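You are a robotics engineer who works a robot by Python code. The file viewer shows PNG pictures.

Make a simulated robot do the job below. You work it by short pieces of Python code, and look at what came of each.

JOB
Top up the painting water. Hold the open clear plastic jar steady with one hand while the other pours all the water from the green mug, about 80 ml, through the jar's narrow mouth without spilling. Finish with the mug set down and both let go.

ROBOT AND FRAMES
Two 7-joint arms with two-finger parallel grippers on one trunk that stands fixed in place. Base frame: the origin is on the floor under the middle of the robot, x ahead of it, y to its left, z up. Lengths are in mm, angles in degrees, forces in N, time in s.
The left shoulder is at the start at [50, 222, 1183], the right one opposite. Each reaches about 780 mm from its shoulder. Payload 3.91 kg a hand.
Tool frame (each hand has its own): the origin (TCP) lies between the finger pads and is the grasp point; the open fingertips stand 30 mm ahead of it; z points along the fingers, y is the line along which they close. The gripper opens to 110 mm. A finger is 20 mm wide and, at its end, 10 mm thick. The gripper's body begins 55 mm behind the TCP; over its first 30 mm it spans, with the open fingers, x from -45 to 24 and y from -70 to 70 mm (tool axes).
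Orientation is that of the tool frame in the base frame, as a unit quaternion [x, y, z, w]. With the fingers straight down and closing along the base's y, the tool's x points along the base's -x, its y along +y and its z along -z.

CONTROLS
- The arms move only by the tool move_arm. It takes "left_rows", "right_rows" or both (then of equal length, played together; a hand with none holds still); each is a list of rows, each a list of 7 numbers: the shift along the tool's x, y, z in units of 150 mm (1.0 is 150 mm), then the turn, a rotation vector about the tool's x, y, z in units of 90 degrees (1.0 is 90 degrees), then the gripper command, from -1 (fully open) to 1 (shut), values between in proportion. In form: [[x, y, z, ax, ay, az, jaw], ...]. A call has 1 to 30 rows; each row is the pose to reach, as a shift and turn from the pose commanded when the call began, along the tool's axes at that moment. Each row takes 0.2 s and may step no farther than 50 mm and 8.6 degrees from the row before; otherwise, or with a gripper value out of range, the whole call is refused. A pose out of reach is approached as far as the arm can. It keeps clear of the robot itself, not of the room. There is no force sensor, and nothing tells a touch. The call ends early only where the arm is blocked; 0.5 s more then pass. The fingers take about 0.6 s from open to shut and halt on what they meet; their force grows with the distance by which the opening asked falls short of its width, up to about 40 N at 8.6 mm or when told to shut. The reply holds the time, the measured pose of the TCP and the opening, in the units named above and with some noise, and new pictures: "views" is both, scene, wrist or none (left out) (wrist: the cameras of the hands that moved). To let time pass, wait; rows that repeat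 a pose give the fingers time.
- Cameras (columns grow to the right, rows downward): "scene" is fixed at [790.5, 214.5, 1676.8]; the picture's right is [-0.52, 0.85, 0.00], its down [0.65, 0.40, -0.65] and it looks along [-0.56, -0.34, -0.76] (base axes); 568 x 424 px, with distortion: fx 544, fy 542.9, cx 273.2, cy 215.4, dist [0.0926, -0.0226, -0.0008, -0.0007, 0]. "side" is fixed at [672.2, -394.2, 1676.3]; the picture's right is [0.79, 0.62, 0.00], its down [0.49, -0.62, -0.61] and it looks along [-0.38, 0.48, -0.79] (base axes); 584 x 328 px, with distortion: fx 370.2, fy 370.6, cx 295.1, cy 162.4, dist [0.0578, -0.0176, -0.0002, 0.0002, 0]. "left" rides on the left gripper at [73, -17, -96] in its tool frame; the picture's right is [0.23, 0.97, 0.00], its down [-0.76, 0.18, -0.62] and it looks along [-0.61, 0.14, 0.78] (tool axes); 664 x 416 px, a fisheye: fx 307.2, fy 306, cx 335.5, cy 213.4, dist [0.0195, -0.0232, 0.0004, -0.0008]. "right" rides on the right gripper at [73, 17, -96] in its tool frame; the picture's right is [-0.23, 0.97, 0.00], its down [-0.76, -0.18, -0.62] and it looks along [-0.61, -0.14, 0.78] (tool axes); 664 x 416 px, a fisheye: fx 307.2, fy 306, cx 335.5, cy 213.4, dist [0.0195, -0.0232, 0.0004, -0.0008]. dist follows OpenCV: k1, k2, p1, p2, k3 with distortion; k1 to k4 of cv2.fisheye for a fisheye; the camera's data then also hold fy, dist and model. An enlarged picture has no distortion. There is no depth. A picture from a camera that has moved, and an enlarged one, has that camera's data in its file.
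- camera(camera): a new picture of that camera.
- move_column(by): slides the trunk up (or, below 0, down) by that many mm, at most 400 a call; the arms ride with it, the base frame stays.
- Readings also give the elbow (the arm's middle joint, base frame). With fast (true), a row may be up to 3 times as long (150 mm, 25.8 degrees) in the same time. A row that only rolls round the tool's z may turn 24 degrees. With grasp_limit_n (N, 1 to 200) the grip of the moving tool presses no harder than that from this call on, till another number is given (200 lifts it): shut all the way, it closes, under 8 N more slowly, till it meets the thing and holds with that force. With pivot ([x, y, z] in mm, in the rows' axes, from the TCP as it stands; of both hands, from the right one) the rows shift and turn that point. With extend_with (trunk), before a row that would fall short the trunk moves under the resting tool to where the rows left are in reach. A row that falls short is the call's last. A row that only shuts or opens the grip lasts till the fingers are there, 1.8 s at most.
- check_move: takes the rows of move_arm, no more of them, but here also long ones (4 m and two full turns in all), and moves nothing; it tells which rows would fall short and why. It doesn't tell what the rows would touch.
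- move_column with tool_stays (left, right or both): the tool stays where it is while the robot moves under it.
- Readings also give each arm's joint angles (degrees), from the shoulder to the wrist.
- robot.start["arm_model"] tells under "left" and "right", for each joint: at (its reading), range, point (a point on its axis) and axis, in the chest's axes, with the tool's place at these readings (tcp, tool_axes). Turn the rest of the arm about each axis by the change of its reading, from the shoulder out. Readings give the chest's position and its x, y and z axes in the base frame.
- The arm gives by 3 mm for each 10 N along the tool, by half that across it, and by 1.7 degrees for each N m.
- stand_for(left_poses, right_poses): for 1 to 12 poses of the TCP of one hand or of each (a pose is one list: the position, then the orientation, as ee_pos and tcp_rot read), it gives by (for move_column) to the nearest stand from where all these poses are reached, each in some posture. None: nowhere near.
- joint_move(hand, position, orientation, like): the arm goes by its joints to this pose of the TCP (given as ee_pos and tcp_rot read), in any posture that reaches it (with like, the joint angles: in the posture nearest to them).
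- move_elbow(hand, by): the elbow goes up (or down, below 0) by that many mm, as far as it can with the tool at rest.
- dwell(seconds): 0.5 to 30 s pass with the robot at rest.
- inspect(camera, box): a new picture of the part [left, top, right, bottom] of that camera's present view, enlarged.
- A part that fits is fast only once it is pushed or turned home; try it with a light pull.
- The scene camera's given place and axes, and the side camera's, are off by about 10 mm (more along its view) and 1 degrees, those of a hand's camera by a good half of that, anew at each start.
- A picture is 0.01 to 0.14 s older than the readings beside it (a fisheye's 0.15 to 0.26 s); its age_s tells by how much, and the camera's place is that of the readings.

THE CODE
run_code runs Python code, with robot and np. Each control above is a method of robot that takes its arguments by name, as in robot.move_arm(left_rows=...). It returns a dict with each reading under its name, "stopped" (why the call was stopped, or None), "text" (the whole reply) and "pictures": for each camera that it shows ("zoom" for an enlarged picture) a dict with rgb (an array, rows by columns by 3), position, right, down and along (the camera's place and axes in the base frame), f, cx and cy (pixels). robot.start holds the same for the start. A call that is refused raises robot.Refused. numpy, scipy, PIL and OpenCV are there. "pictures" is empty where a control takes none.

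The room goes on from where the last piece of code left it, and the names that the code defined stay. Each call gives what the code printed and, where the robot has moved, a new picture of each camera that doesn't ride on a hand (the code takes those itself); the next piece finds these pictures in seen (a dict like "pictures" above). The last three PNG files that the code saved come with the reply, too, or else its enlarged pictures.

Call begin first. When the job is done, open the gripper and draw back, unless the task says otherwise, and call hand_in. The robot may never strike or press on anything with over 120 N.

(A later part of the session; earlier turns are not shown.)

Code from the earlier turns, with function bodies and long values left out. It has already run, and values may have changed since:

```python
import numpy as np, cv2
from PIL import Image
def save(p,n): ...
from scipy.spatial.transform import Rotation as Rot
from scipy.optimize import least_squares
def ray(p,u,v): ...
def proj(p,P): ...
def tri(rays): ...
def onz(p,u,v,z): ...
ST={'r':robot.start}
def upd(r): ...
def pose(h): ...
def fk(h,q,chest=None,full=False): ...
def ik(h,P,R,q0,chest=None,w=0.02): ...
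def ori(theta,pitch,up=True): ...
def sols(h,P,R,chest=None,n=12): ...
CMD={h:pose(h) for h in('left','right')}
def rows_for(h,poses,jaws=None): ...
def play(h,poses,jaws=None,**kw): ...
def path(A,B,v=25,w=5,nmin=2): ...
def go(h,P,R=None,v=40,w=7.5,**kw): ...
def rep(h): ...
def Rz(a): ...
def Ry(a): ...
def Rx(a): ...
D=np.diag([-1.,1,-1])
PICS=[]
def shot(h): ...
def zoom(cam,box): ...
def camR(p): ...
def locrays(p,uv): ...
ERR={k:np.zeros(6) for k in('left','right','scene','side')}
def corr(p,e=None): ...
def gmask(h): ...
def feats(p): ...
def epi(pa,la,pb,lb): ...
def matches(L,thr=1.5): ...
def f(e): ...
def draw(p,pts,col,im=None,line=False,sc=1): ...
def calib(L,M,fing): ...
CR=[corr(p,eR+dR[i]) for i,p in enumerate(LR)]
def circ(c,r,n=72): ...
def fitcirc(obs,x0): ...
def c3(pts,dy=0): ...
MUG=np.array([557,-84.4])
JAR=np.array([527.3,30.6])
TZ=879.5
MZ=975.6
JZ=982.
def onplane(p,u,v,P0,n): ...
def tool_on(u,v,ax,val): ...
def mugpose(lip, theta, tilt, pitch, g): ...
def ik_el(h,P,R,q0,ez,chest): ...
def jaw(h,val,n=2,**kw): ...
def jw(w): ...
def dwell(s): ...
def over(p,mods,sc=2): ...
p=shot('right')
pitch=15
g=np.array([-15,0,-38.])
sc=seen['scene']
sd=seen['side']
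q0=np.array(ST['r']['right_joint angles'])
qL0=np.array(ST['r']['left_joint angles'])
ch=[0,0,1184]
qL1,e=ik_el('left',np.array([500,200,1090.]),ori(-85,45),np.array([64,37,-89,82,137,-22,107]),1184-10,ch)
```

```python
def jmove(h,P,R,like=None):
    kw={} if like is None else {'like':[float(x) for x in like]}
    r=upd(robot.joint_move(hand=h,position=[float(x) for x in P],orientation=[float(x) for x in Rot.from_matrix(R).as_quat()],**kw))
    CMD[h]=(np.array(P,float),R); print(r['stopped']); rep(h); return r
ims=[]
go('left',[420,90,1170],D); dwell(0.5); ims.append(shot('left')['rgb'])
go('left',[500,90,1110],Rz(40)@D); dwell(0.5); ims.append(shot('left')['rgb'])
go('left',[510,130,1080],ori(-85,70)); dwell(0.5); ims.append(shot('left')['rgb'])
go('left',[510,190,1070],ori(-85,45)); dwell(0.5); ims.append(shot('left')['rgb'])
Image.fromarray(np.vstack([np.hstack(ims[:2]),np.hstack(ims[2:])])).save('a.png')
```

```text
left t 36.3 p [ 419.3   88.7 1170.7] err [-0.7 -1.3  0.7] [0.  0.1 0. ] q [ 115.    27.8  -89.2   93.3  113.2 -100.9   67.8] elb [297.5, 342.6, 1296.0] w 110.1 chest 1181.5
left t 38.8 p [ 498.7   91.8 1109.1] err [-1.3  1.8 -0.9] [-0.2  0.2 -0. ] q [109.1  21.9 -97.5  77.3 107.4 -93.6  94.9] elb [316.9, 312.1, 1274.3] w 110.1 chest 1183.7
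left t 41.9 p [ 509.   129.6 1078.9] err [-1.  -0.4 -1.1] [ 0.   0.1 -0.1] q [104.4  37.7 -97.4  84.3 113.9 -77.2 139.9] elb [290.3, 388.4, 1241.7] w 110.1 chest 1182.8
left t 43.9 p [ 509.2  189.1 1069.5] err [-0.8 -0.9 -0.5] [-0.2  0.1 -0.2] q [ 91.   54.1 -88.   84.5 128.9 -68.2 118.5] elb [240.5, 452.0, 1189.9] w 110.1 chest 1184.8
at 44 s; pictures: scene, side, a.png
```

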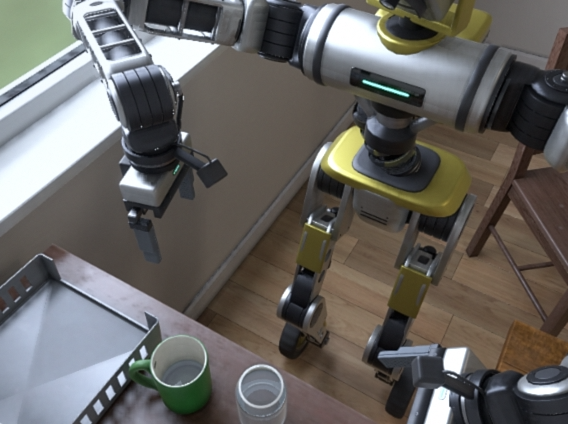

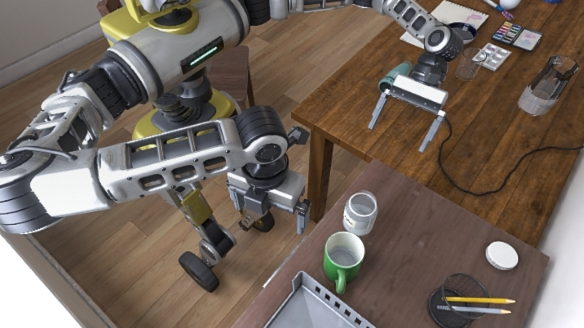

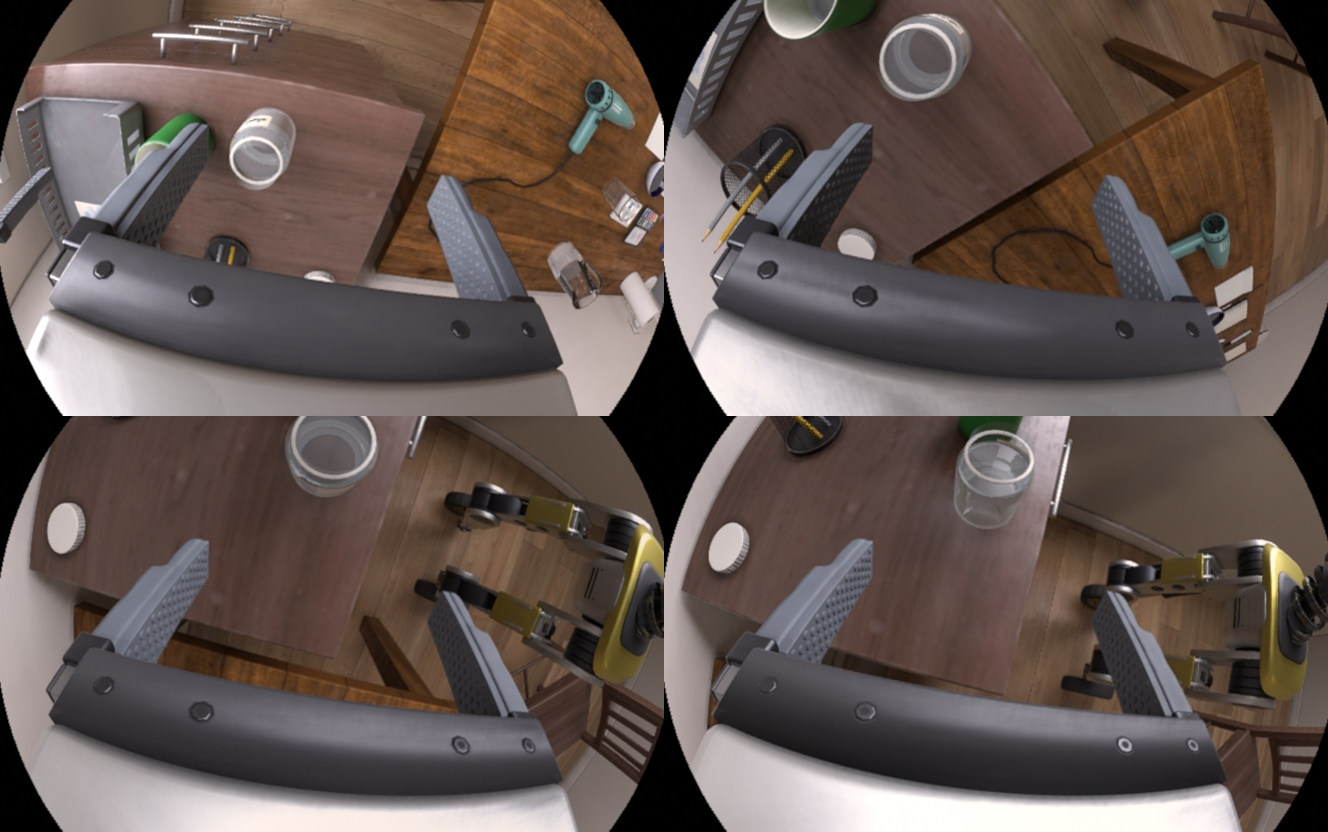

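```python
q0=np.array(ST['r']['right_joint angles'])
qC,e=ik_el('right',np.array([440,-110,1040.]),ori(0,25),np.array([39,33,-78,126,151,87,80]),1184-185,ch); print(qC,e)
qA=np.array([100,48,-100,92,-60,30,-48.]); qB=np.array([75,42,-85,100,145,30,70.])
for a,b in ((q0,qA),(qA,qB),(qB,qC)):
    for s in np.linspace(0,1,6):
        P,R,pts=fk('right',a+s*(b-a),None,True); print(round(s,2),P,'wrist',pts[5],'elbow',pts[3])
    print()
```

```text
[ 42.2  32.9 -59.3 136.7 175.5  97.7  63.9] 9.116724622808628e-12
0.0 [ 439.1 -168.8 1120.7] wrist [ 439.1 -168.5 1310.7] elbow [ 266.1 -398.7 1290.3]
0.2 [ 461.2 -142.2 1106.9] wrist [ 451.3 -183.5 1292.1] elbow [ 267.4 -405.4 1275.4]
0.4 [ 486.1 -120.7 1100.8] wrist [ 462.  -198.9 1272.3] elbow [ 267.4 -411.8 1260.7]
0.6 [ 514.  -106.9 1100.9] wrist [ 471.2 -214.8 1251.4] elbow [ 266.4 -418.2 1246.2]
0.8 [ 544.  -103.  1105.3] wrist [ 478.6 -231.1 1229.6] elbow [ 264.2 -424.4 1232.1]
1.0 [ 575.  -110.4 1112. ] wrist [ 484.2 -247.7 1207. ] elbow [ 261.  -430.4 1218.5]

0.0 [ 575.  -110.4 1112. ] wrist [ 484.2 -247.7 1207. ] elbow [ 261.  -430.4 1218.5]
0.2 [ 527.6  -53.  1138.6] wrist [ 479.9 -231.  1184.7] elbow [ 267.5 -425.8 1201.4]
0.4 [ 514.8  -31.4 1187.9] wrist [ 473.7 -215.2 1163.3] elbow [ 272.4 -421.1 1183.4]
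0.6 [ 540.1  -42.7 1218.7] wrist [ 465.9 -200.4 1143. ] elbow [ 275.6 -416.4 1164.7]
0.8 [ 582.6  -67.  1201.2] wrist [ 456.7 -186.6 1124. ] elbow [ 277.1 -411.6 1145.4]
1.0 [ 608.8  -79.6 1134.8] wrist [ 446.4 -173.9 1106.3] elbow [ 276.8 -406.8 1125.8]

0.0 [ 608.8  -79.6 1134.8] wrist [ 446.4 -173.9 1106.3] elbow [ 276.8 -406.8 1125.8]
0.2 [ 584.3  -73.1 1129. ] wrist [ 411.  -145.1 1099.1] elbow [ 274.5 -399.4 1099.9]
0.4 [ 557.2  -75.8 1114.5] wrist [ 374.2 -124.4 1098.3] elbow [ 268.8 -392.  1073.9]
0.6 [ 525.1  -84.1 1092.8] wrist [ 337.4 -111.9 1102.6] elbow [ 259.7 -384.6 1048.3]
0.8 [ 486.2  -95.9 1066.9] wrist [ 301.7 -107.4 1110.7] elbow [ 247.3 -377.1 1023.4]
1.0 [ 439.9 -110.2 1040.8] wrist [ 267.7 -110.2 1121.1] elbow [ 231.7 -369.7  999.8]
at 44 s; pictures: none, as the robot has not moved
```

```python
r=upd(robot.move_column(by=45)); print(r['text'])
for h in CMD: CMD[h]=(CMD[h][0]+[0,0,45],CMD[h][1])
rep('left');rep('right')
ch=ST['r']['chest position']
P,R=fk('right',qA); jmove('right',P,R,qA)
P,R=fk('right',qB); jmove('right',P,R,qB)
qC,e=ik_el('right',np.array([410,-90,990.]),ori(0,15),np.array([39,33,-78,126,151,87,80]),ch[2]-195,ch); print(qC,e)
a=np.array(ST['r']['right_joint angles'])
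for s in np.linspace(0,1,6):
    P,R,pts=fk('right',a+s*(qC-a),None,True); print(round(s,2),P,'wrist',pts[5],'elbow',pts[3])
```

```text
time: 45.5
left_ee_pos: [509.2, 190.5, 1112.5]
left_tcp_rot: [0.681, -0.624, 0.281, 0.26]
left_grip_width: 110.1
left_joint angles: [92.5, 54.2, -89.9, 84.4, 129.9, -67.8, 118.2]
left_elbow: [240.9, 453.5, 1232.5]
right_ee_pos: [438.7, -168.3, 1165.7]
right_tcp_rot: [0.61, 0.792, 0.0, -0.001]
right_grip_width: 110.1
right_joint angles: [118.0, 39.8, -103.2, 98.3, -68.3, 92.2, -48.4]
right_elbow: [264.5, -398.1, 1338.4]
trunk travel left (down, up): [-470.0, 12.0]
chest position: [-0.7, -0.5, 1228.0]
chest axes: [[1.0, 0.0, -0.0001], [0.0, 1.0, 0.0], [0.0001, 0.0, 1.0]]
left t 45.5 p [ 509.2  190.5 1112.5] err [-0.8  0.5 -2.5] [-0.   0.2 -0.1] q [ 92.5  54.2 -89.9  84.4 129.9 -67.8 118.2] elb [240.9, 453.5, 1232.5] w 110.1 chest 1228.0
right t 45.5 p [ 438.7 -168.3 1165.7] err [-1.3  1.7  0.7] [ 0.1  0.1 -0.2] q [ 118.    39.8 -103.2   98.3  -68.3   92.2  -48.4] elb [264.5, -398.1, 1338.4] w 110.1 chest 1228.0
None
right t 47.5 p [ 574.4 -111.4 1153. ] err [ 0.  -0.7 -2.2] [-0.   0.1 -0.2] q [ 97.2  48.4 -96.7  92.3 -63.3  31.1 -46.3] elb [263.2, -434.6, 1257.4] w 110.1 chest 1231.6
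None
right t 52.6 p [ 608.9  -78.5 1182.2] err [-0.6  1.1  0.6] [ 0.1 -0.3 -0.2] q [ 76.2  41.8 -87.6  99.6 142.5  31.2  73.4] elb [279.3, -407.0, 1180.9] w 110.1 chest 1236.7
[ 39.7  35.3 -86.5 128.4 146.8  91.   85.9] 7.73485254271864e-12
0.0 [ 608.7  -78.6 1181.7] wrist [ 446.2 -172.5 1152.6] elbow [ 278.1 -405.4 1181.4]
0.2 [ 579.8  -69.6 1137.9] wrist [ 408.5 -148.  1113. ] elbow [ 273.1 -400.  1151.4]
0.4 [ 545.1  -66.7 1097.2] wrist [ 365.5 -127.2 1082.5] elbow [ 264.  -394.5 1121.9]
0.6 [ 505.   -69.5 1060. ] wrist [ 319.4 -110.3 1061.5] elbow [ 250.8 -388.9 1093.4]
0.8 [ 459.9  -77.2 1026.9] wrist [ 272.5  -97.7 1050.1] elbow [ 233.8 -383.2 1066.5]
1.0 [410.2 -89.2 998.7] wrist [ 226.7  -89.2 1047.9] elbow [ 213.  -377.5 1041.7]
at 53 s; pictures: scene, side
```

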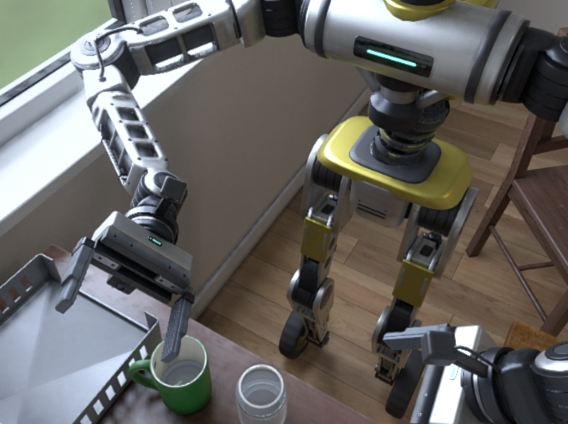

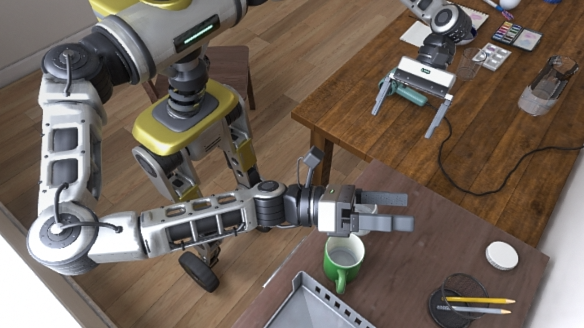

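```python
jmove('right',[410,-90,1005],ori(0,15),qC); rep('left')
dwell(0.5); p=shot('right'); Image.fromarray(over(p,[((*MUG,MZ),38.25),((*JAR,966.3),30.4),((*JAR,JZ),27.5)])).save('a.png')
pitch=15; g=np.array([-15,0,-38.])
seq=[(np.array([460,-84,950.]),ori(0,15)),(np.r_[MUG,MZ]+g,ori(0,15)),(np.r_[MUG,MZ+30]+g,ori(0,15))]+[mugpose([529,20,1005],10,t,pitch,g) for t in (0,20,40,60,70,80,90,100,110,120)]
print(robot.check_move(right_rows=rows_for('right',seq))['text'])
```

```text
None
right t 54.6 p [ 408.2  -89.5 1004.3] err [-1.8  0.5 -0.7] [0.  0.1 0. ] q [ 41.4  35.5 -87.3 129.8 148.1  92.4  85.9] elb [221.1, -378.9, 1044.7] w 110.1 chest 1236.3
left t 54.6 p [ 510.   189.8 1114.4] err [ 0.  -0.2 -0.6] [-0.   0.2 -0.1] q [ 89.9  54.2 -87.5  84.5 128.4 -67.9 118.3] elb [237.2, 452.1, 1236.6] w 110.1 chest 1236.3
every row is in reach
at 55 s; pictures: scene, side, a.png
```

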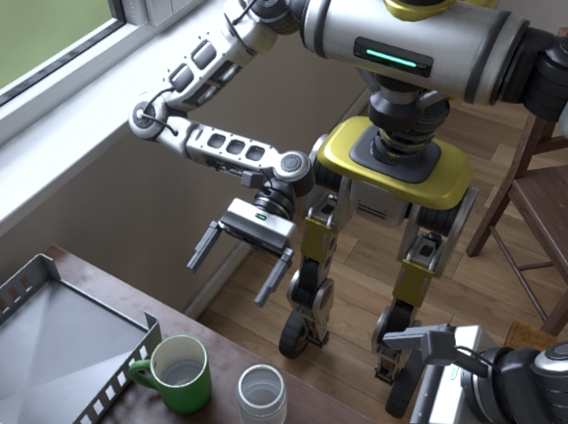

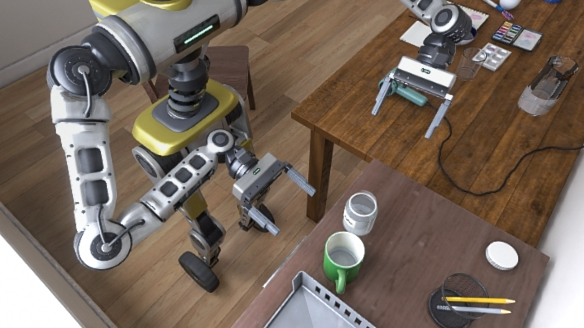

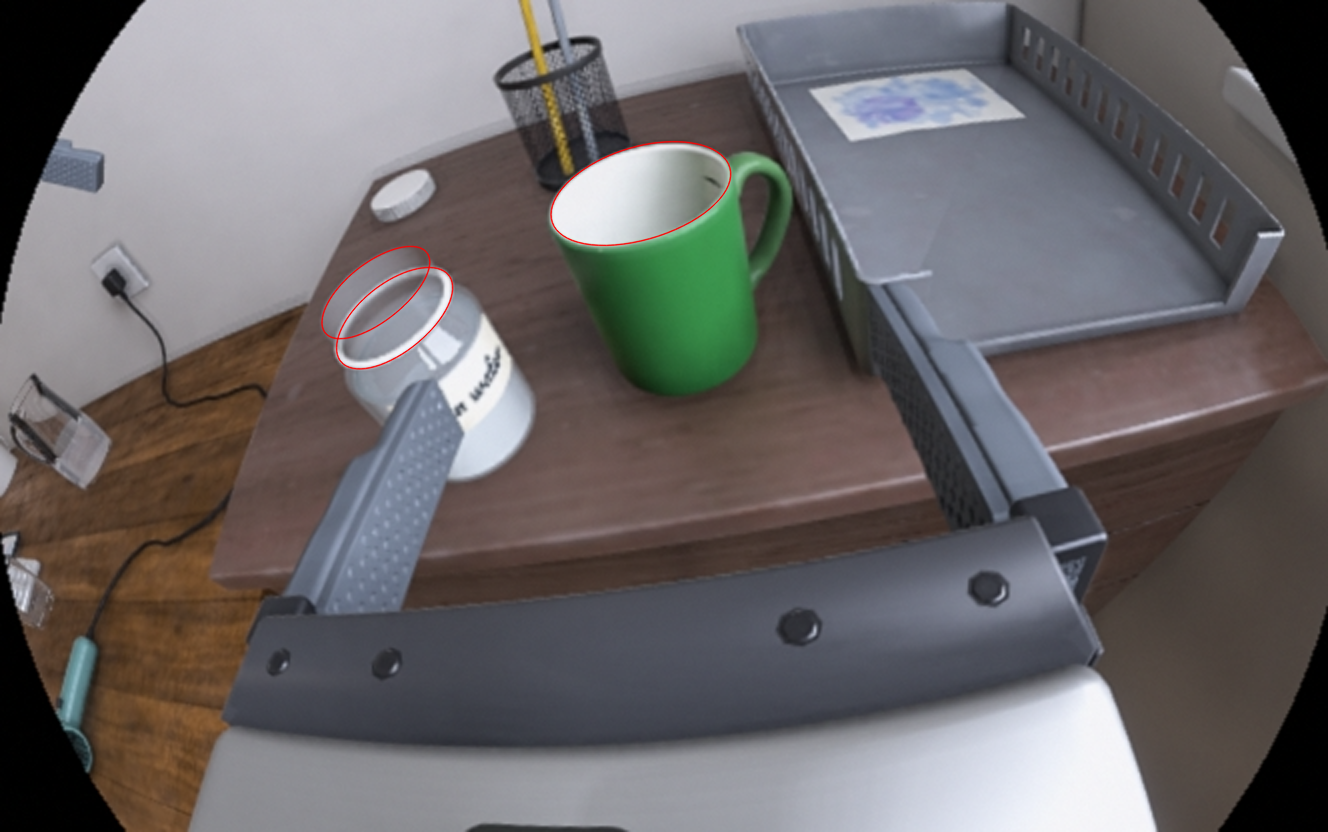

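```python
go('left',[520,170,1030],ori(-85,25))
seqL=[(np.array([520,125,955.]),ori(-85,15)),(np.array([526.5,40,925.]),ori(-85,15))]
print(robot.check_move(left_rows=rows_for('left',seqL))['text'])
dwell(0.5); pa=shot('left')
go('left',[519,125,955],ori(-85,15)); dwell(0.5); pb=shot('left')
Image.fromarray(np.vstack([pa['rgb'],pb['rgb']])).save('a.png')
zl1=zoom('left',[150,100,250,200]); zl2=zoom('left',[400,150,500,250])
Image.fromarray(np.hstack([zl1['rgb'],zl2['rgb']])).save('b.png')
```

```text
left t 56.4 p [ 520.8  170.5 1029.4] err [ 0.8  0.5 -0.6] [-0.1 -0.2  0.2] q [ 67.3  50.9 -78.7  75.6 144.6 -59.2  93.3] elb [238.0, 439.8, 1166.0] w 110.1 chest 1236.3
every row is in reach
left t 58.2 p [519.6 125.6 954.5] err [ 0.6  0.6 -0.5] [ 0.  -0.3 -0. ] q [ 49.   38.7 -63.1  64.7 142.5 -60.9  81.9] elb [240.9, 392.4, 1085.6] w 110.1 chest 1236.3
at 59 s; pictures: scene, side, a.png, b.png
```

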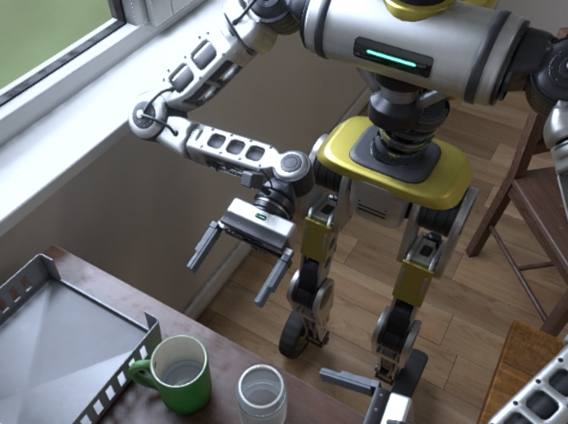

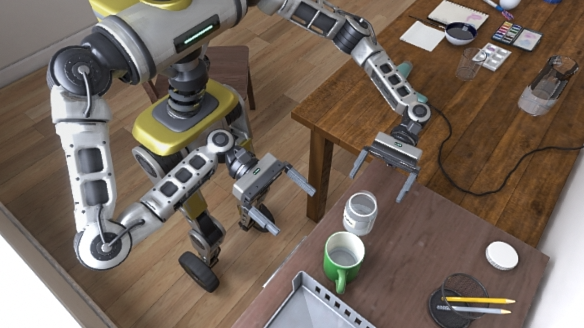

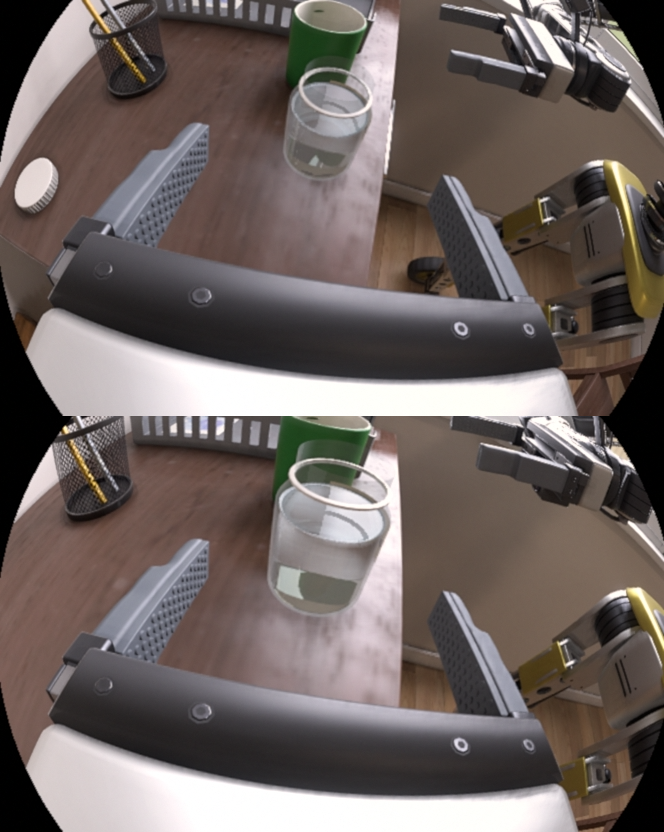

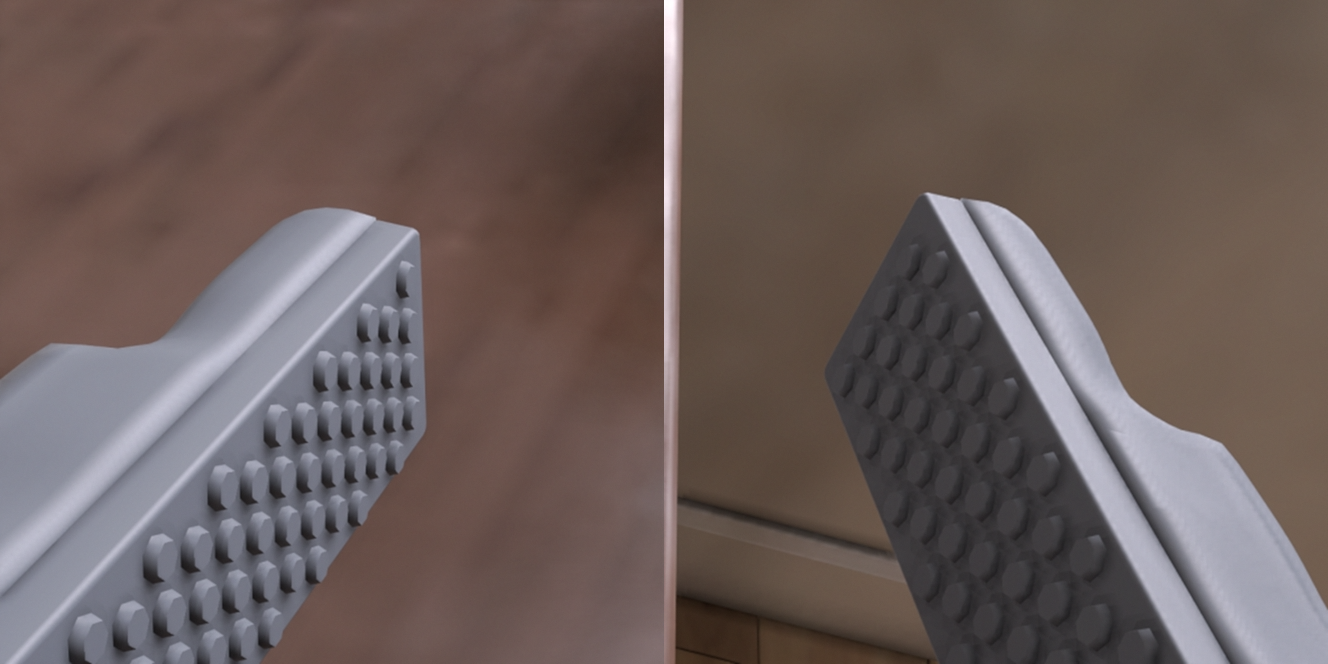

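```python
LL=[p for p in PICS if p['cam']=='left']
ML=matches(LL,2.5); print([(i,j,len(a)) for i,j,a,b in ML])
fingL=[(zl1,(418,228),(10,-55,30)),(zl1,(426,431),(-10,-55,30)),(zl2,(925-664,191),(10,55,30)),(zl2,(824-664,373),(-10,55,30))]
eL,dL=calib(LL,ML,fingL); ERR['left']=eL
JM=lambda J=JAR:[((*J,966.3),30.4),((*J,JZ),27.5),((*J,TZ+4),35.5)]
zz=zoom('left',[230,0,430,210])
Image.fromarray(np.hstack([zz['rgb'],over(zz,JM(),1)])).save('a.png')
zz2=zoom('right',[140,100,290,250]); save(zz2,'b.png')
```

```text
[(0, 1, 379), (0, 2, 222), (1, 2, 281), (1, 3, 27), (1, 4, 14), (1, 6, 5), (2, 3, 39), (2, 4, 14), (2, 5, 9), (3, 4, 97), (3, 5, 19), (3, 6, 15), (4, 5, 72), (4, 6, 34), (5, 6, 87)]
[ 2.4  0.3  6.2 -0.1  0.5 -0.4] [0.4 0.4 0.6 0.1 0.1 0.1]
[[ 0.4  0.3  0.1 -0.1  0.1  0. ]
 [-0.   0.1  0.2 -0.  -0.   0. ]
 [-0.4 -0.6 -0.1  0.1 -0.  -0. ]
 [ 0.3  0.2 -0.3  0.1  0.  -0. ]
 [-0.2 -0.4 -0.6 -0.   0.  -0. ]
 [ 0.5  0.6  0.5 -0.1 -0.  -0. ]
 [-0.1  0.2 -0.2  0.1 -0.   0.1]]
fing [ 0.4 -0.1  0.4]
fing [-0.1 -0.3  0.2]
fing [ 0.2  0.3 -0.5]
fing [-0.2  0.5 -0.3]
at 59 s; pictures: a.png, b.png
```

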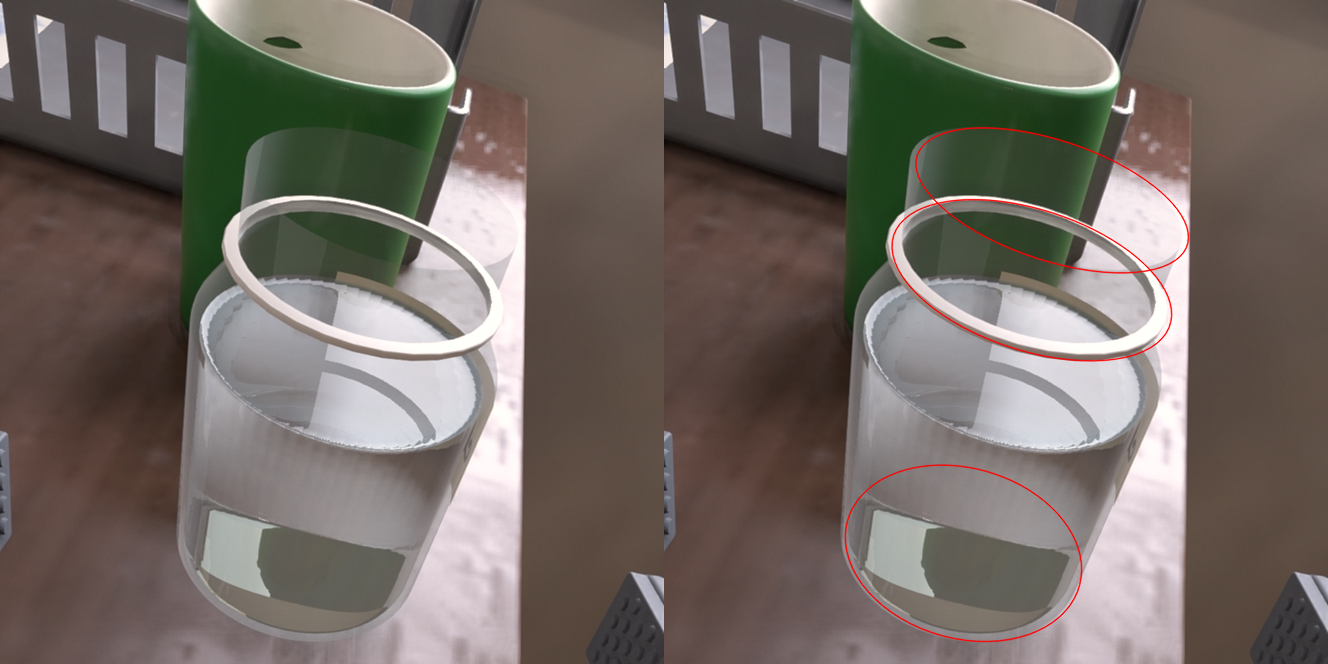

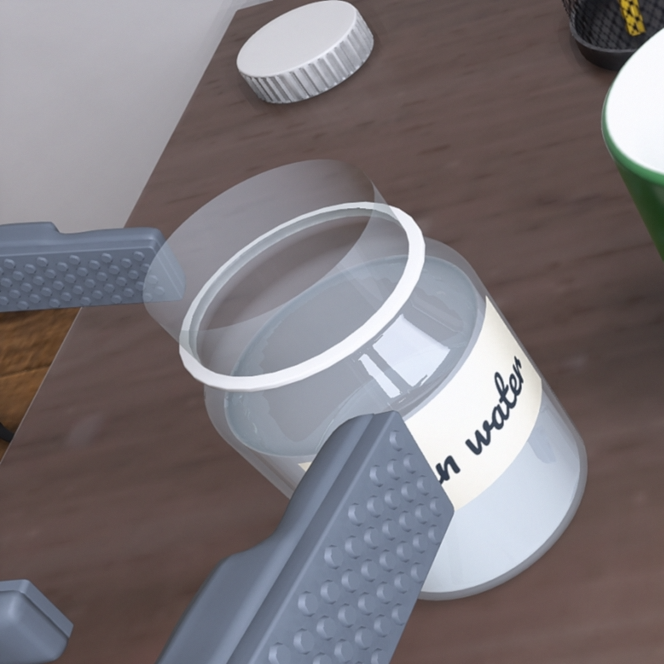

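```python
czz=corr(zz); czz2=corr(zz2)
w,e=fitcirc([(czz,np.array([(200,330),(230,287),(290,277),(400,303),(481,395),(455,440),(400,451),(300,432),(225,382)])),(czz2,np.array([(224,410),(250,345),(400,255),(455,262),(483,300),(280,458),(240,445)]))],[527,30,945,34]); print('water',w,e)
t,e=fitcirc([(czz,np.array([(247,160),(270,133),(320,127),(400,142),(515,230),(490,262),(440,270),(350,252)])),(czz2,np.array([(143,290),(175,230),(250,178),(325,159),(370,178),(378,205),(340,265),(260,315),(185,326)]))],[527,30,982,27]); print('top',t,e)
rg,e=fitcirc([(czz,np.array([(222,245),(245,207),(310,195),(400,212),(503,315),(480,348),(410,359),(310,338),(245,292)])),(czz2,np.array([(179,352),(210,290),(290,226),(370,202),(412,215),(426,250),(400,310),(320,367),(235,390),(195,380)]))],[527,30,966,30]); print('ring',rg,e)
# profile from the silhouette
def prof(p,uvs,C):
    out=[]
    for u,v in uvs:
        o,d=ray(p,u,v); s=((C-o[:2])@d[:2])/(d[:2]@d[:2]); X=o+s*d; out.append((round(float(np.linalg.norm(X[:2]-C)),1),round(float(X[2]),1)))
    return out
print(prof(czz,[(177,520),(184,400),(190,315),(197,290),(220,262),(243,190)],rg[:2]))
print(prof(czz,[(410,590),(450,500),(492,410),(497,385),(490,350),(512,255)],rg[:2]))
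# water in the mug
for k in (4,):
    m,e=fitcirc([(CR[3],c3([(211,240),(240,305),(300,340),(350,340),(388,322)])),(CR[4],c3([(383,830),(405,900),(470,940),(530,932),(580,885)],540)),(corr(PICS[[i for i,p in enumerate(PICS) if p['cam']=='right'][7]]),np.array([(577,220),(600,272),(660,297),(720,275),(748,220)])/2)],[557,-84,905,36]); print('mug water',m,e)
```

```text
water [527.4  30.1 945.9  33.9] 1.6446384498071884
top [528.   30.1 981.4  27.5] 1.2592683410361898
ring [527.7  30.1 965.8  30.9] 1.5883891777040409
[(36.6, 887.9), (36.8, 927.8), (36.7, 949.7), (35.5, 955.4), (31.3, 961.8), (28.2, 976.3)]
[(35.0, 884.0), (35.1, 919.8), (35.6, 947.9), (34.3, 953.8), (29.9, 960.2), (26.7, 979.6)]
mug water [557.  -82.7 909.2  34.9] 1.3411710922351818
at 59 s; pictures: none, as the robot has not moved
```

```python
JAR=np.array([527.7,30.2])
dl=np.array([np.cos(np.radians(-85)),np.sin(np.radians(-85))])
go('left',np.r_[JAR-70*dl,940],v=25)
go('left',np.r_[JAR-8*dl,926],v=15)
jaw('left',jw(84)); dwell(0.5); rep('left')
p=shot('left'); Image.fromarray(over(p,JM(JAR))).save('a.png')
zz2=zoom('right',[140,100,290,250]); save(zz2,'b.png')
P,R=pose('left'); print('jar in tool',R.T@(np.r_[JAR,924]-P))
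```

```text
left t 59.4 p [521.6 100.  939.5] err [ 0.   0.1 -0.5] [ 0.3 -0.2 -0.1] q [ 48.3  34.8 -63.6  62.2 141.3 -59.1  80.9] elb [244.3, 376.3, 1073.0] w 110.1 chest 1236.3
left t 61.1 p [527.1  37.3 925.8] err [ 0.1 -0.9 -0.2] [ 0.1 -0.2 -0.1] q [ 48.5  26.4 -64.5  59.  138.1 -54.3  82. ] elb [259.6, 339.3, 1064.0] w 110.1 chest 1236.3
left t 61.9 p [527.9  40.  926.5] err [0.9 1.8 0.5] [ 0.  -0.3 -0. ] q [ 48.6  26.5 -64.5  59.  138.1 -54.4  82.1] elb [259.6, 339.3, 1064.0] w 84.0 chest 1236.3
left t 62.4 p [527.9  40.1 926.4] err [0.9 1.9 0.4] [ 0.1 -0.2 -0.1] q [ 48.6  26.5 -64.5  59.  138.1 -54.4  82.1] elb [259.6, 339.3, 1064.0] w 84.0 chest 1236.3
jar in tool [ 0.3  1.1 10.1]
at 62 s; pictures: scene, side, a.png, b.png
```

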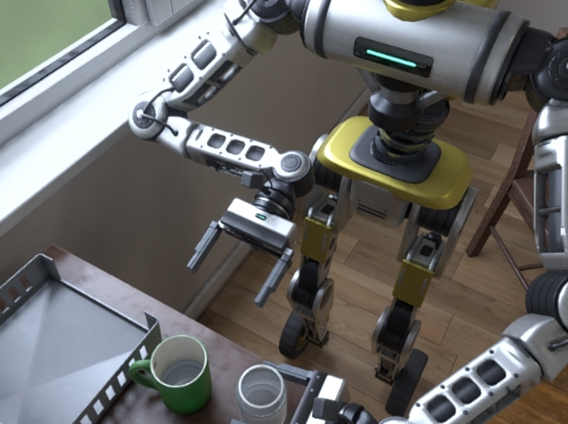

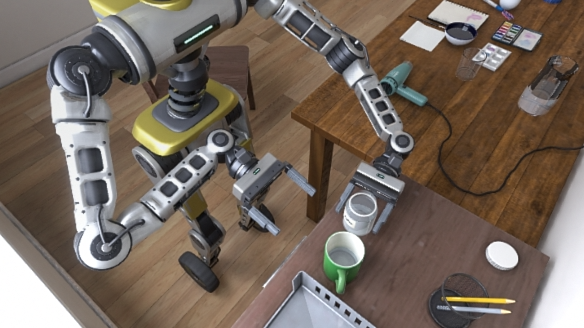

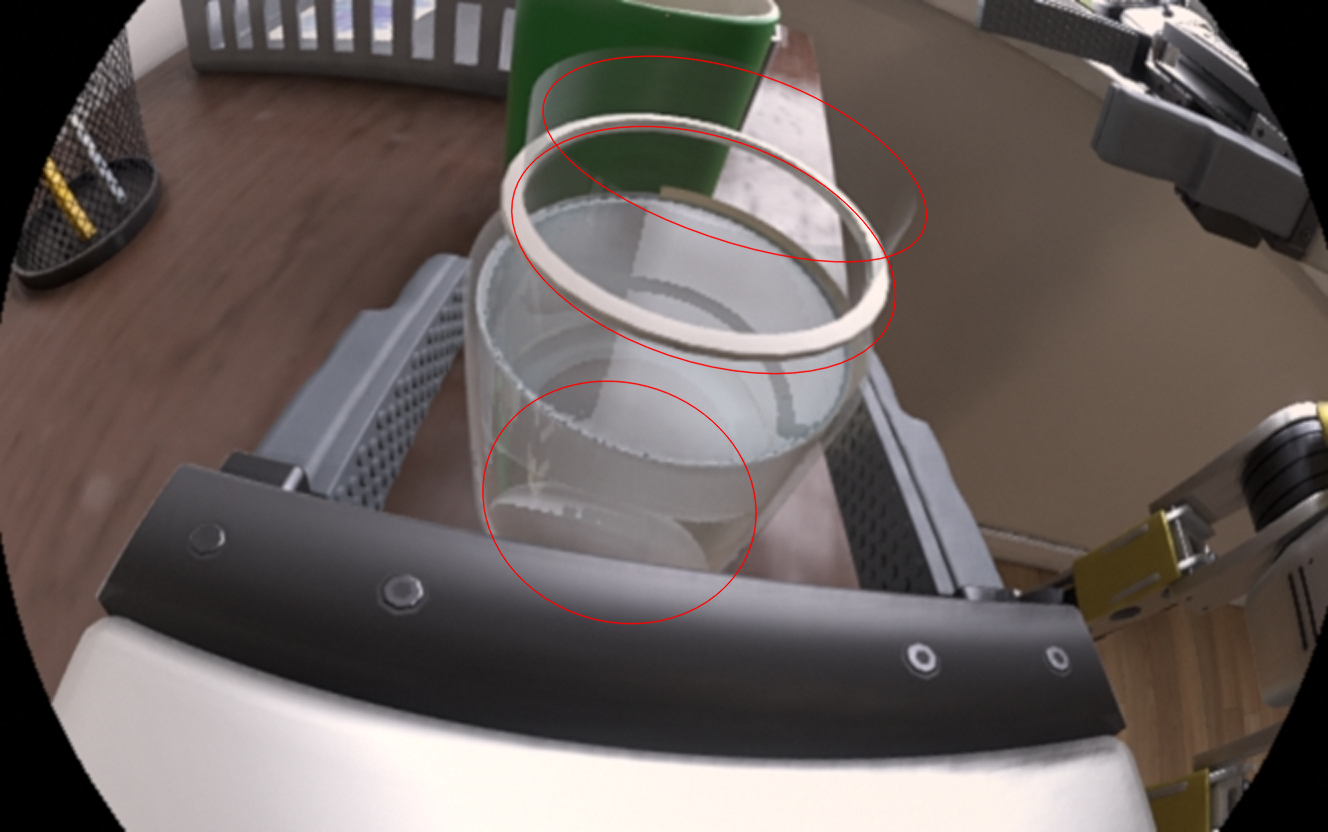

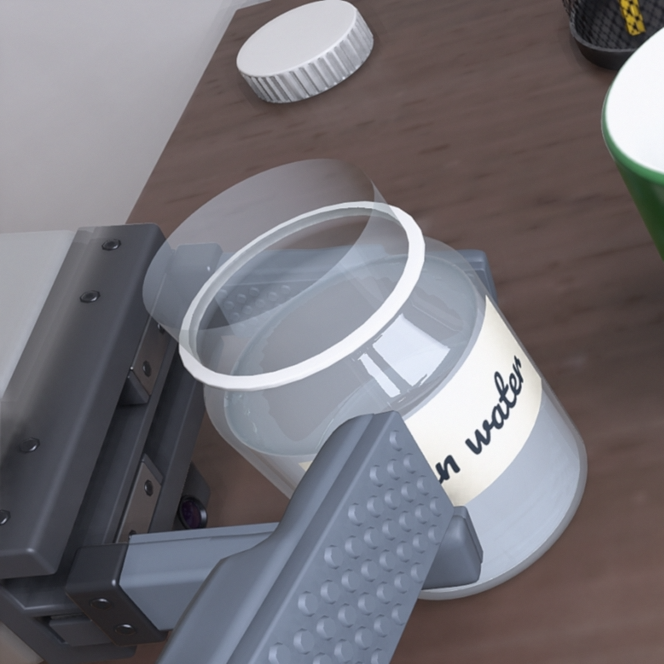

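```python
CIT={}
for h in('left','right'):
    L=[p for p in PICS if p['cam']==h]
    ts=np.array([p['tcp'][1].T@(p['position']-p['tcp'][0]) for p in L]); Rm=Rot.from_matrix([p['tcp'][1].T@camR(p) for p in L]).mean().as_matrix()
    print(h,ts.mean(0),ts.std(0),len(L)); CIT[h]=(ts.mean(0),Rm)
def atpose(p,T):
    t,Rm=CIT[p['cam']]; q=dict(p); q['position']=T[0]+T[1]@t; q['right'],q['down'],q['along']=(T[1]@Rm).T; return corr(q)
p=PICS[-1]
c=atpose(p,CMD['left'])
pts=(np.array([(502,195),(520,148),(580,120),(660,114),(760,135),(850,200),(889,290),(860,335),(770,358),(660,340),(570,294),(520,242)])+0.5)/2-0.5
def fitfix(obs,x0,r):
    def f(x):
        o=[]
        for p,uvs in obs:
            uv=proj(p,circ(x,r,1440)); sc=np.linalg.norm(x-p['position'])/p['f']
            o+=[np.min(np.linalg.norm(uv-u,axis=1))*sc for u in uvs]
        return np.array(o)
    s=least_squares(f,np.array(x0,float),diff_step=1e-4); return s.x,np.abs(s.fun).max()
x,e=fitfix([(c,pts)],[528,30,966],30.7); print(x,e, 'in tool',CMD['left'][1].T@(x-CMD['left'][0]))
```

```text
left [ 72.6 -16.3 -96.4] [0.5 0.8 1. ] 8
right [ 73.4  16.6 -95. ] [0.6 1.5 1.1] 14
[528.5  28.4 967. ] 0.691492770377424 in tool [42.2 -0.6 -1.1]
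at 62 s; pictures: none, as the robot has not moved
```

```python
jaw('left',1,n=5,grasp_limit_n=10); dwell(0.5); rep('left')
pl1=shot('left')
zz3=zoom('right',[140,100,290,250])
Image.fromarray(np.hstack([zz3['rgb'],over(zz3,JM(JAR),1)])).save('b.png')
MUG=np.array([556.7,-84.2])
go('right',[450,-84.2,950],ori(0,15),v=25); jaw('right',jw(100)); dwell(0.5)
p=shot('right'); Image.fromarray(over(p,[((*MUG,MZ),38.25)]+JM(JAR))).save('a.png'); rep('left')
```

```text
left t 64.6 p [527.9  40.2 926.4] err [0.9 2.  0.4] [ 0.  -0.3 -0. ] q [ 48.6  26.5 -64.5  59.  138.1 -54.4  82.1] elb [259.6, 339.3, 1064.0] w 69.9 chest 1236.3
left t 65.1 p [527.9  40.2 926.4] err [0.9 2.  0.4] [ 0.  -0.3 -0. ] q [ 48.6  26.5 -64.5  58.9 138.1 -54.4  82.1] elb [259.6, 339.3, 1064.0] w 69.9 chest 1236.3
right t 66.4 p [449.4 -82.2 950.9] err [-0.6  2.   0.9] [ 0. -0.  0.] q [ 40.4  32.5 -87.7 114.8 146.3  82.4  92.6] elb [221.3, -365.3, 1037.4] w 110.1 chest 1236.2
right t 67.2 p [449.4 -82.5 950.9] err [-0.6  1.7  0.9] [-0.1  0.1  0.1] q [ 40.4  32.6 -87.7 114.8 146.4  82.4  92.6] elb [221.1, -365.0, 1037.0] w 99.7 chest 1236.2
left t 67.7 p [527.9  40.2 926.4] err [0.9 2.  0.4] [ 0.  -0.3 -0. ] q [ 48.6  26.5 -64.5  59.  138.1 -54.4  82.1] elb [259.6, 339.3, 1064.0] w 69.9 chest 1236.2
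at 68 s; pictures: scene, side, b.png, a.png
```

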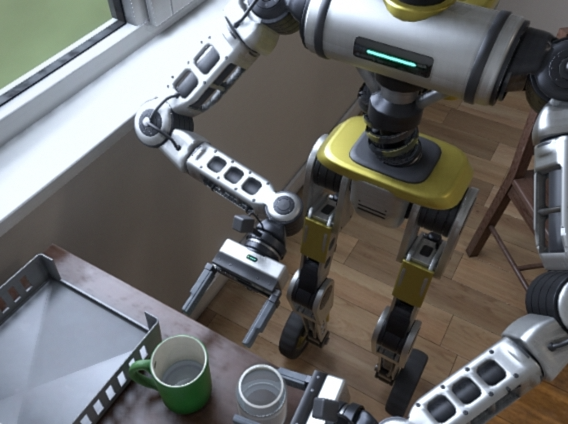

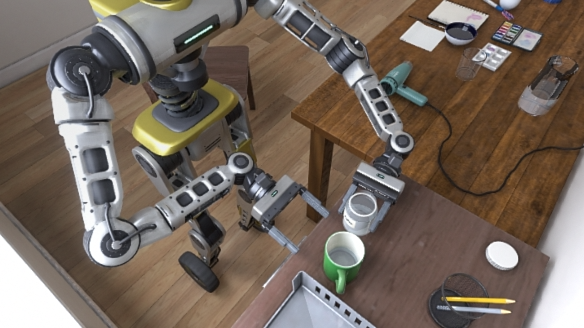

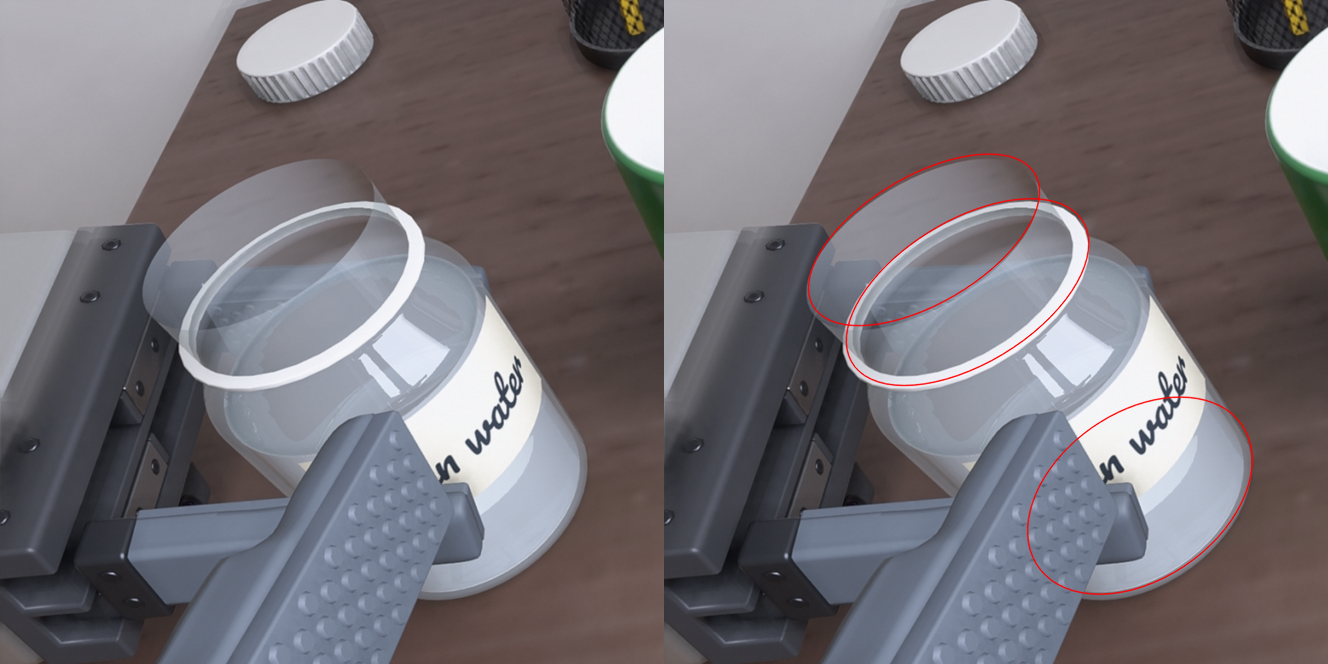

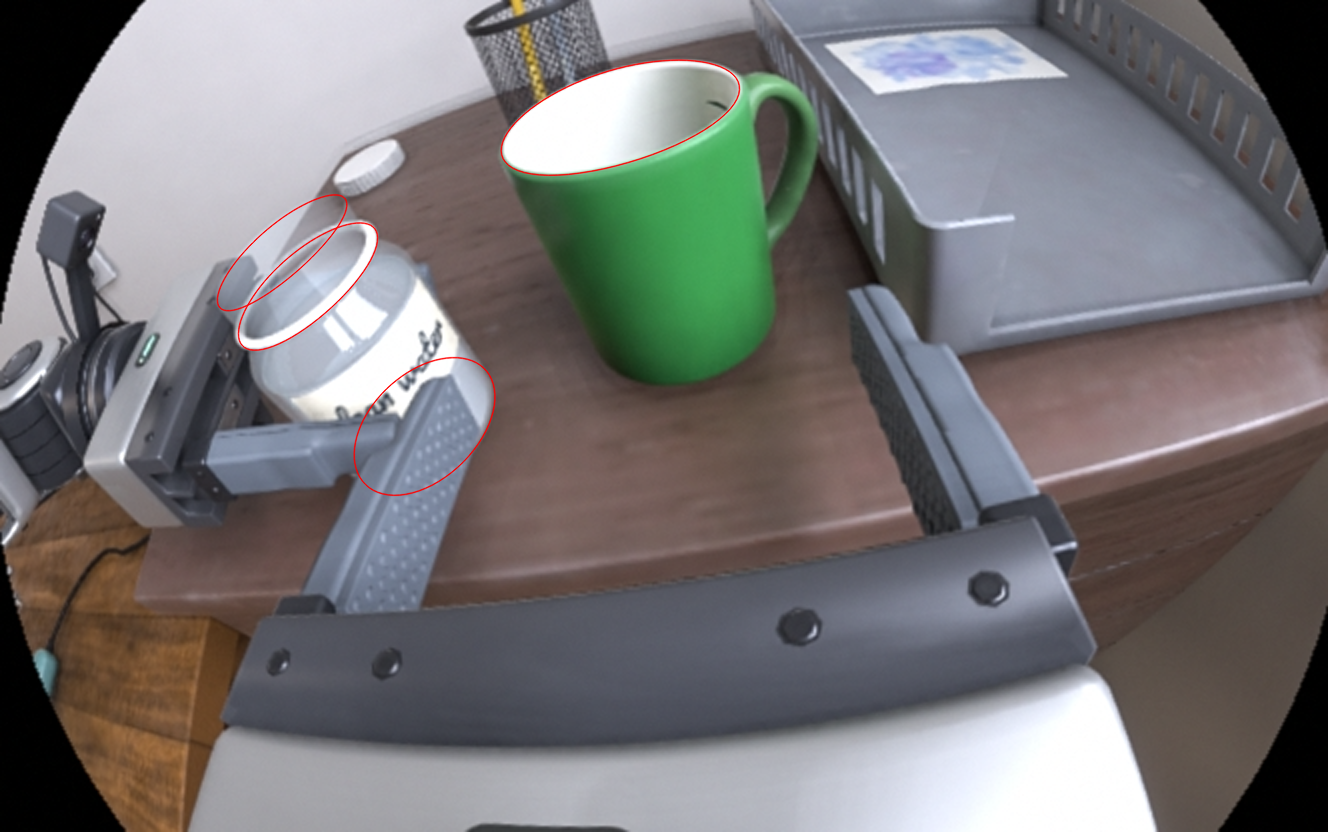

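```python
go('right',[495,-84.2,936],v=15)
go('right',[539.7,-84.2,928],v=12)
jaw('right',jw(90)); dwell(0.5); rep('right')
p=shot('right'); Image.fromarray(over(p,[((*MUG,MZ),38.25)]+JM(JAR))).save('a.png')
zs=zoom('side',[300,190,400,310]); save(zs,'b.png')
```

```text
right t 69.1 p [496.2 -85.1 936.8] err [ 1.2 -0.9  0.8] [ 0.1 -0.   0.1] q [ 43.8  30.6 -87.1 105.1 149.2  75.2  95.7] elb [237.1, -356.6, 1040.9] w 99.7 chest 1236.3
right t 70.6 p [540.1 -85.3 927.6] err [ 0.4 -1.1 -0.4] [0.  0.1 0.3] q [ 46.4  27.6 -85.6  95.2 151.4  68.2  97.1] elb [246.5, -341.9, 1050.6] w 99.7 chest 1236.6
right t 71.4 p [540.1 -85.1 927.8] err [ 0.4 -0.9 -0.2] [0.  0.1 0.3] q [ 46.4  27.6 -85.6  95.2 151.4  68.2  97. ] elb [246.5, -341.9, 1050.6] w 90.0 chest 1236.6
right t 71.9 p [540.  -85.1 927.8] err [ 0.3 -0.9 -0.2] [0.  0.1 0.2] q [ 46.4  27.6 -85.6  95.3 151.4  68.2  97. ] elb [246.5, -341.9, 1050.6] w 90.0 chest 1236.6
at 72 s; pictures: scene, side, a.png, b.png
```

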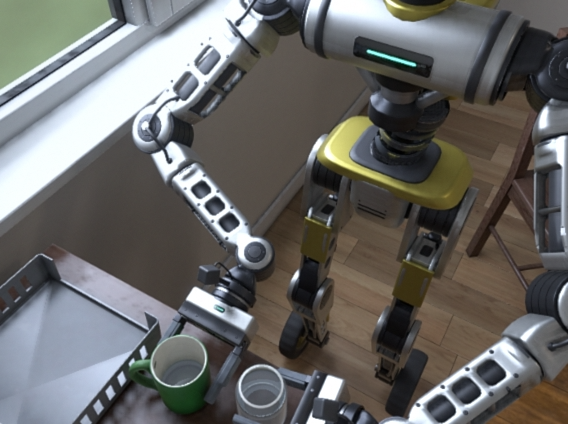

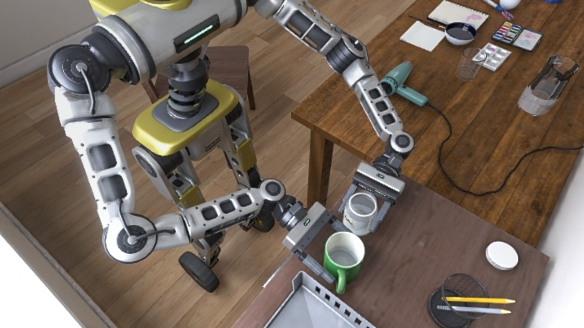

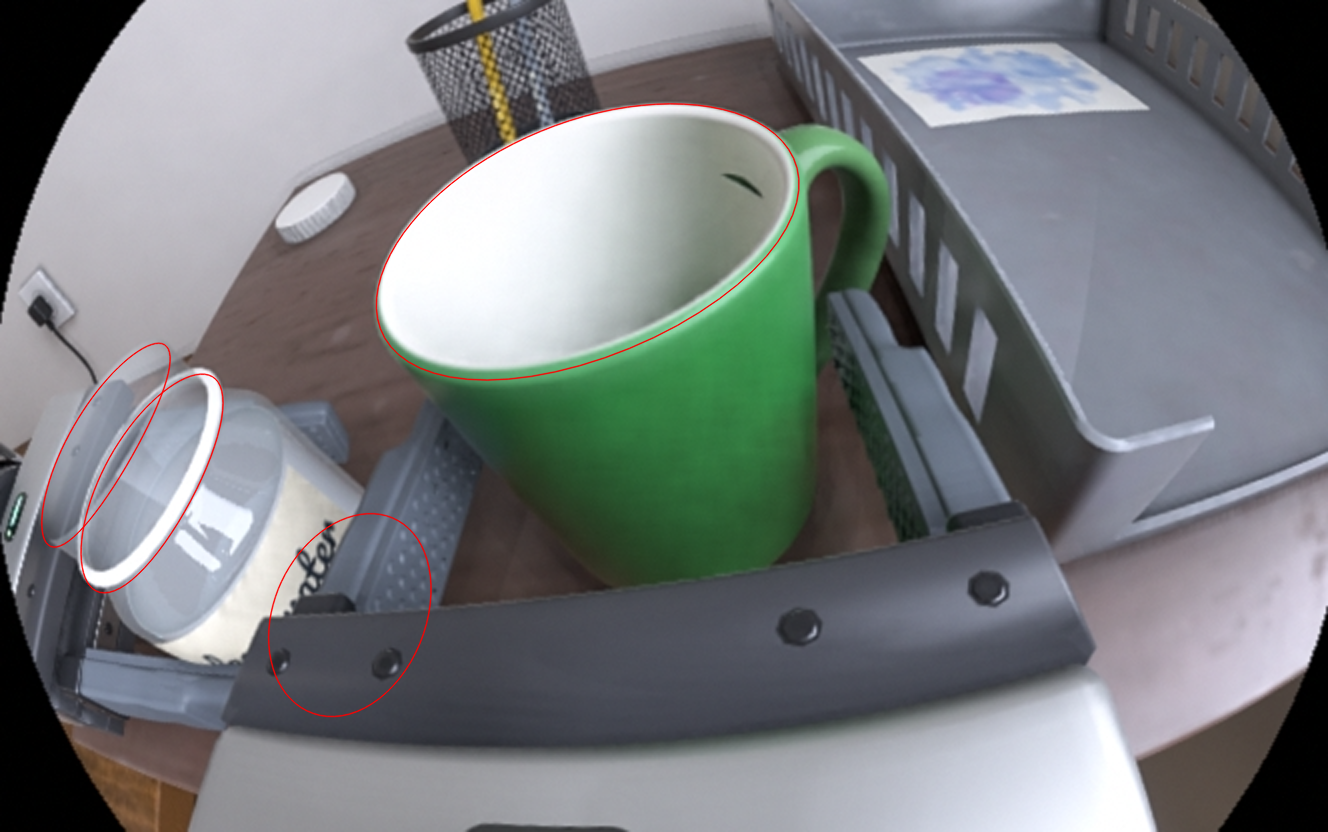

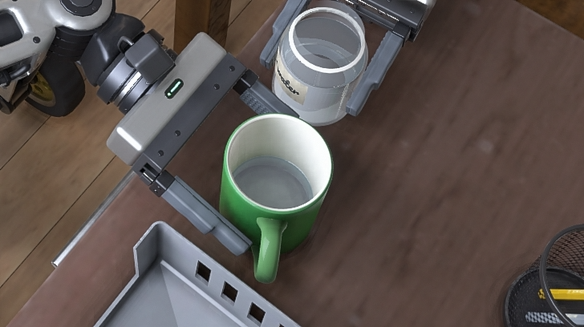

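```python
jaw('right',1,n=4,grasp_limit_n=38); dwell(0.5); rep('right')
pg0=shot('right'); GRASP=CMD['right']
go('right',[539.7,-84.2,953],v=8); dwell(1.0); rep('right'); rep('left')
pg1=shot('right')
Image.fromarray(np.vstack([pg0['rgb'],pg1['rgb']])).save('b.png')
zg=zoom('right',[170,30,450,210]); save(zg,'a.png')
```

```text
right t 73.1 p [540.  -85.2 927.8] err [ 0.3 -1.  -0.2] [0.  0.1 0.2] q [ 46.4  27.6 -85.6  95.2 151.4  68.2  97. ] elb [246.5, -341.9, 1050.6] w 77.4 chest 1236.6
right t 73.6 p [540.  -85.2 927.8] err [ 0.3 -1.  -0.2] [0.  0.1 0.2] q [ 46.4  27.6 -85.6  95.3 151.4  68.2  97. ] elb [251.2, -341.9, 1048.6] w 77.4 chest 1236.6
right t 75.0 p [540.2 -85.2 952.1] err [ 0.5 -1.  -0.9] [0.1 0.1 0.1] q [ 47.7  28.9 -83.7  99.5 154.4  69.8  93.3] elb [252.6, -347.4, 1056.0] w 77.4 chest 1236.6
right t 76.0 p [540.3 -85.2 952.1] err [ 0.6 -1.  -0.9] [0.1 0.1 0.1] q [ 47.7  28.9 -83.7  99.5 154.4  69.8  93.3] elb [252.6, -347.4, 1056.0] w 77.4 chest 1236.6
left t 76.0 p [527.9  40.2 926.4] err [0.9 2.  0.4] [ 0.  -0.3 -0. ] q [ 48.5  26.5 -64.5  58.9 138.1 -54.4  82. ] elb [259.6, 339.3, 1064.0] w 69.9 chest 1236.6
at 76 s; pictures: scene, side, b.png, a.png
```

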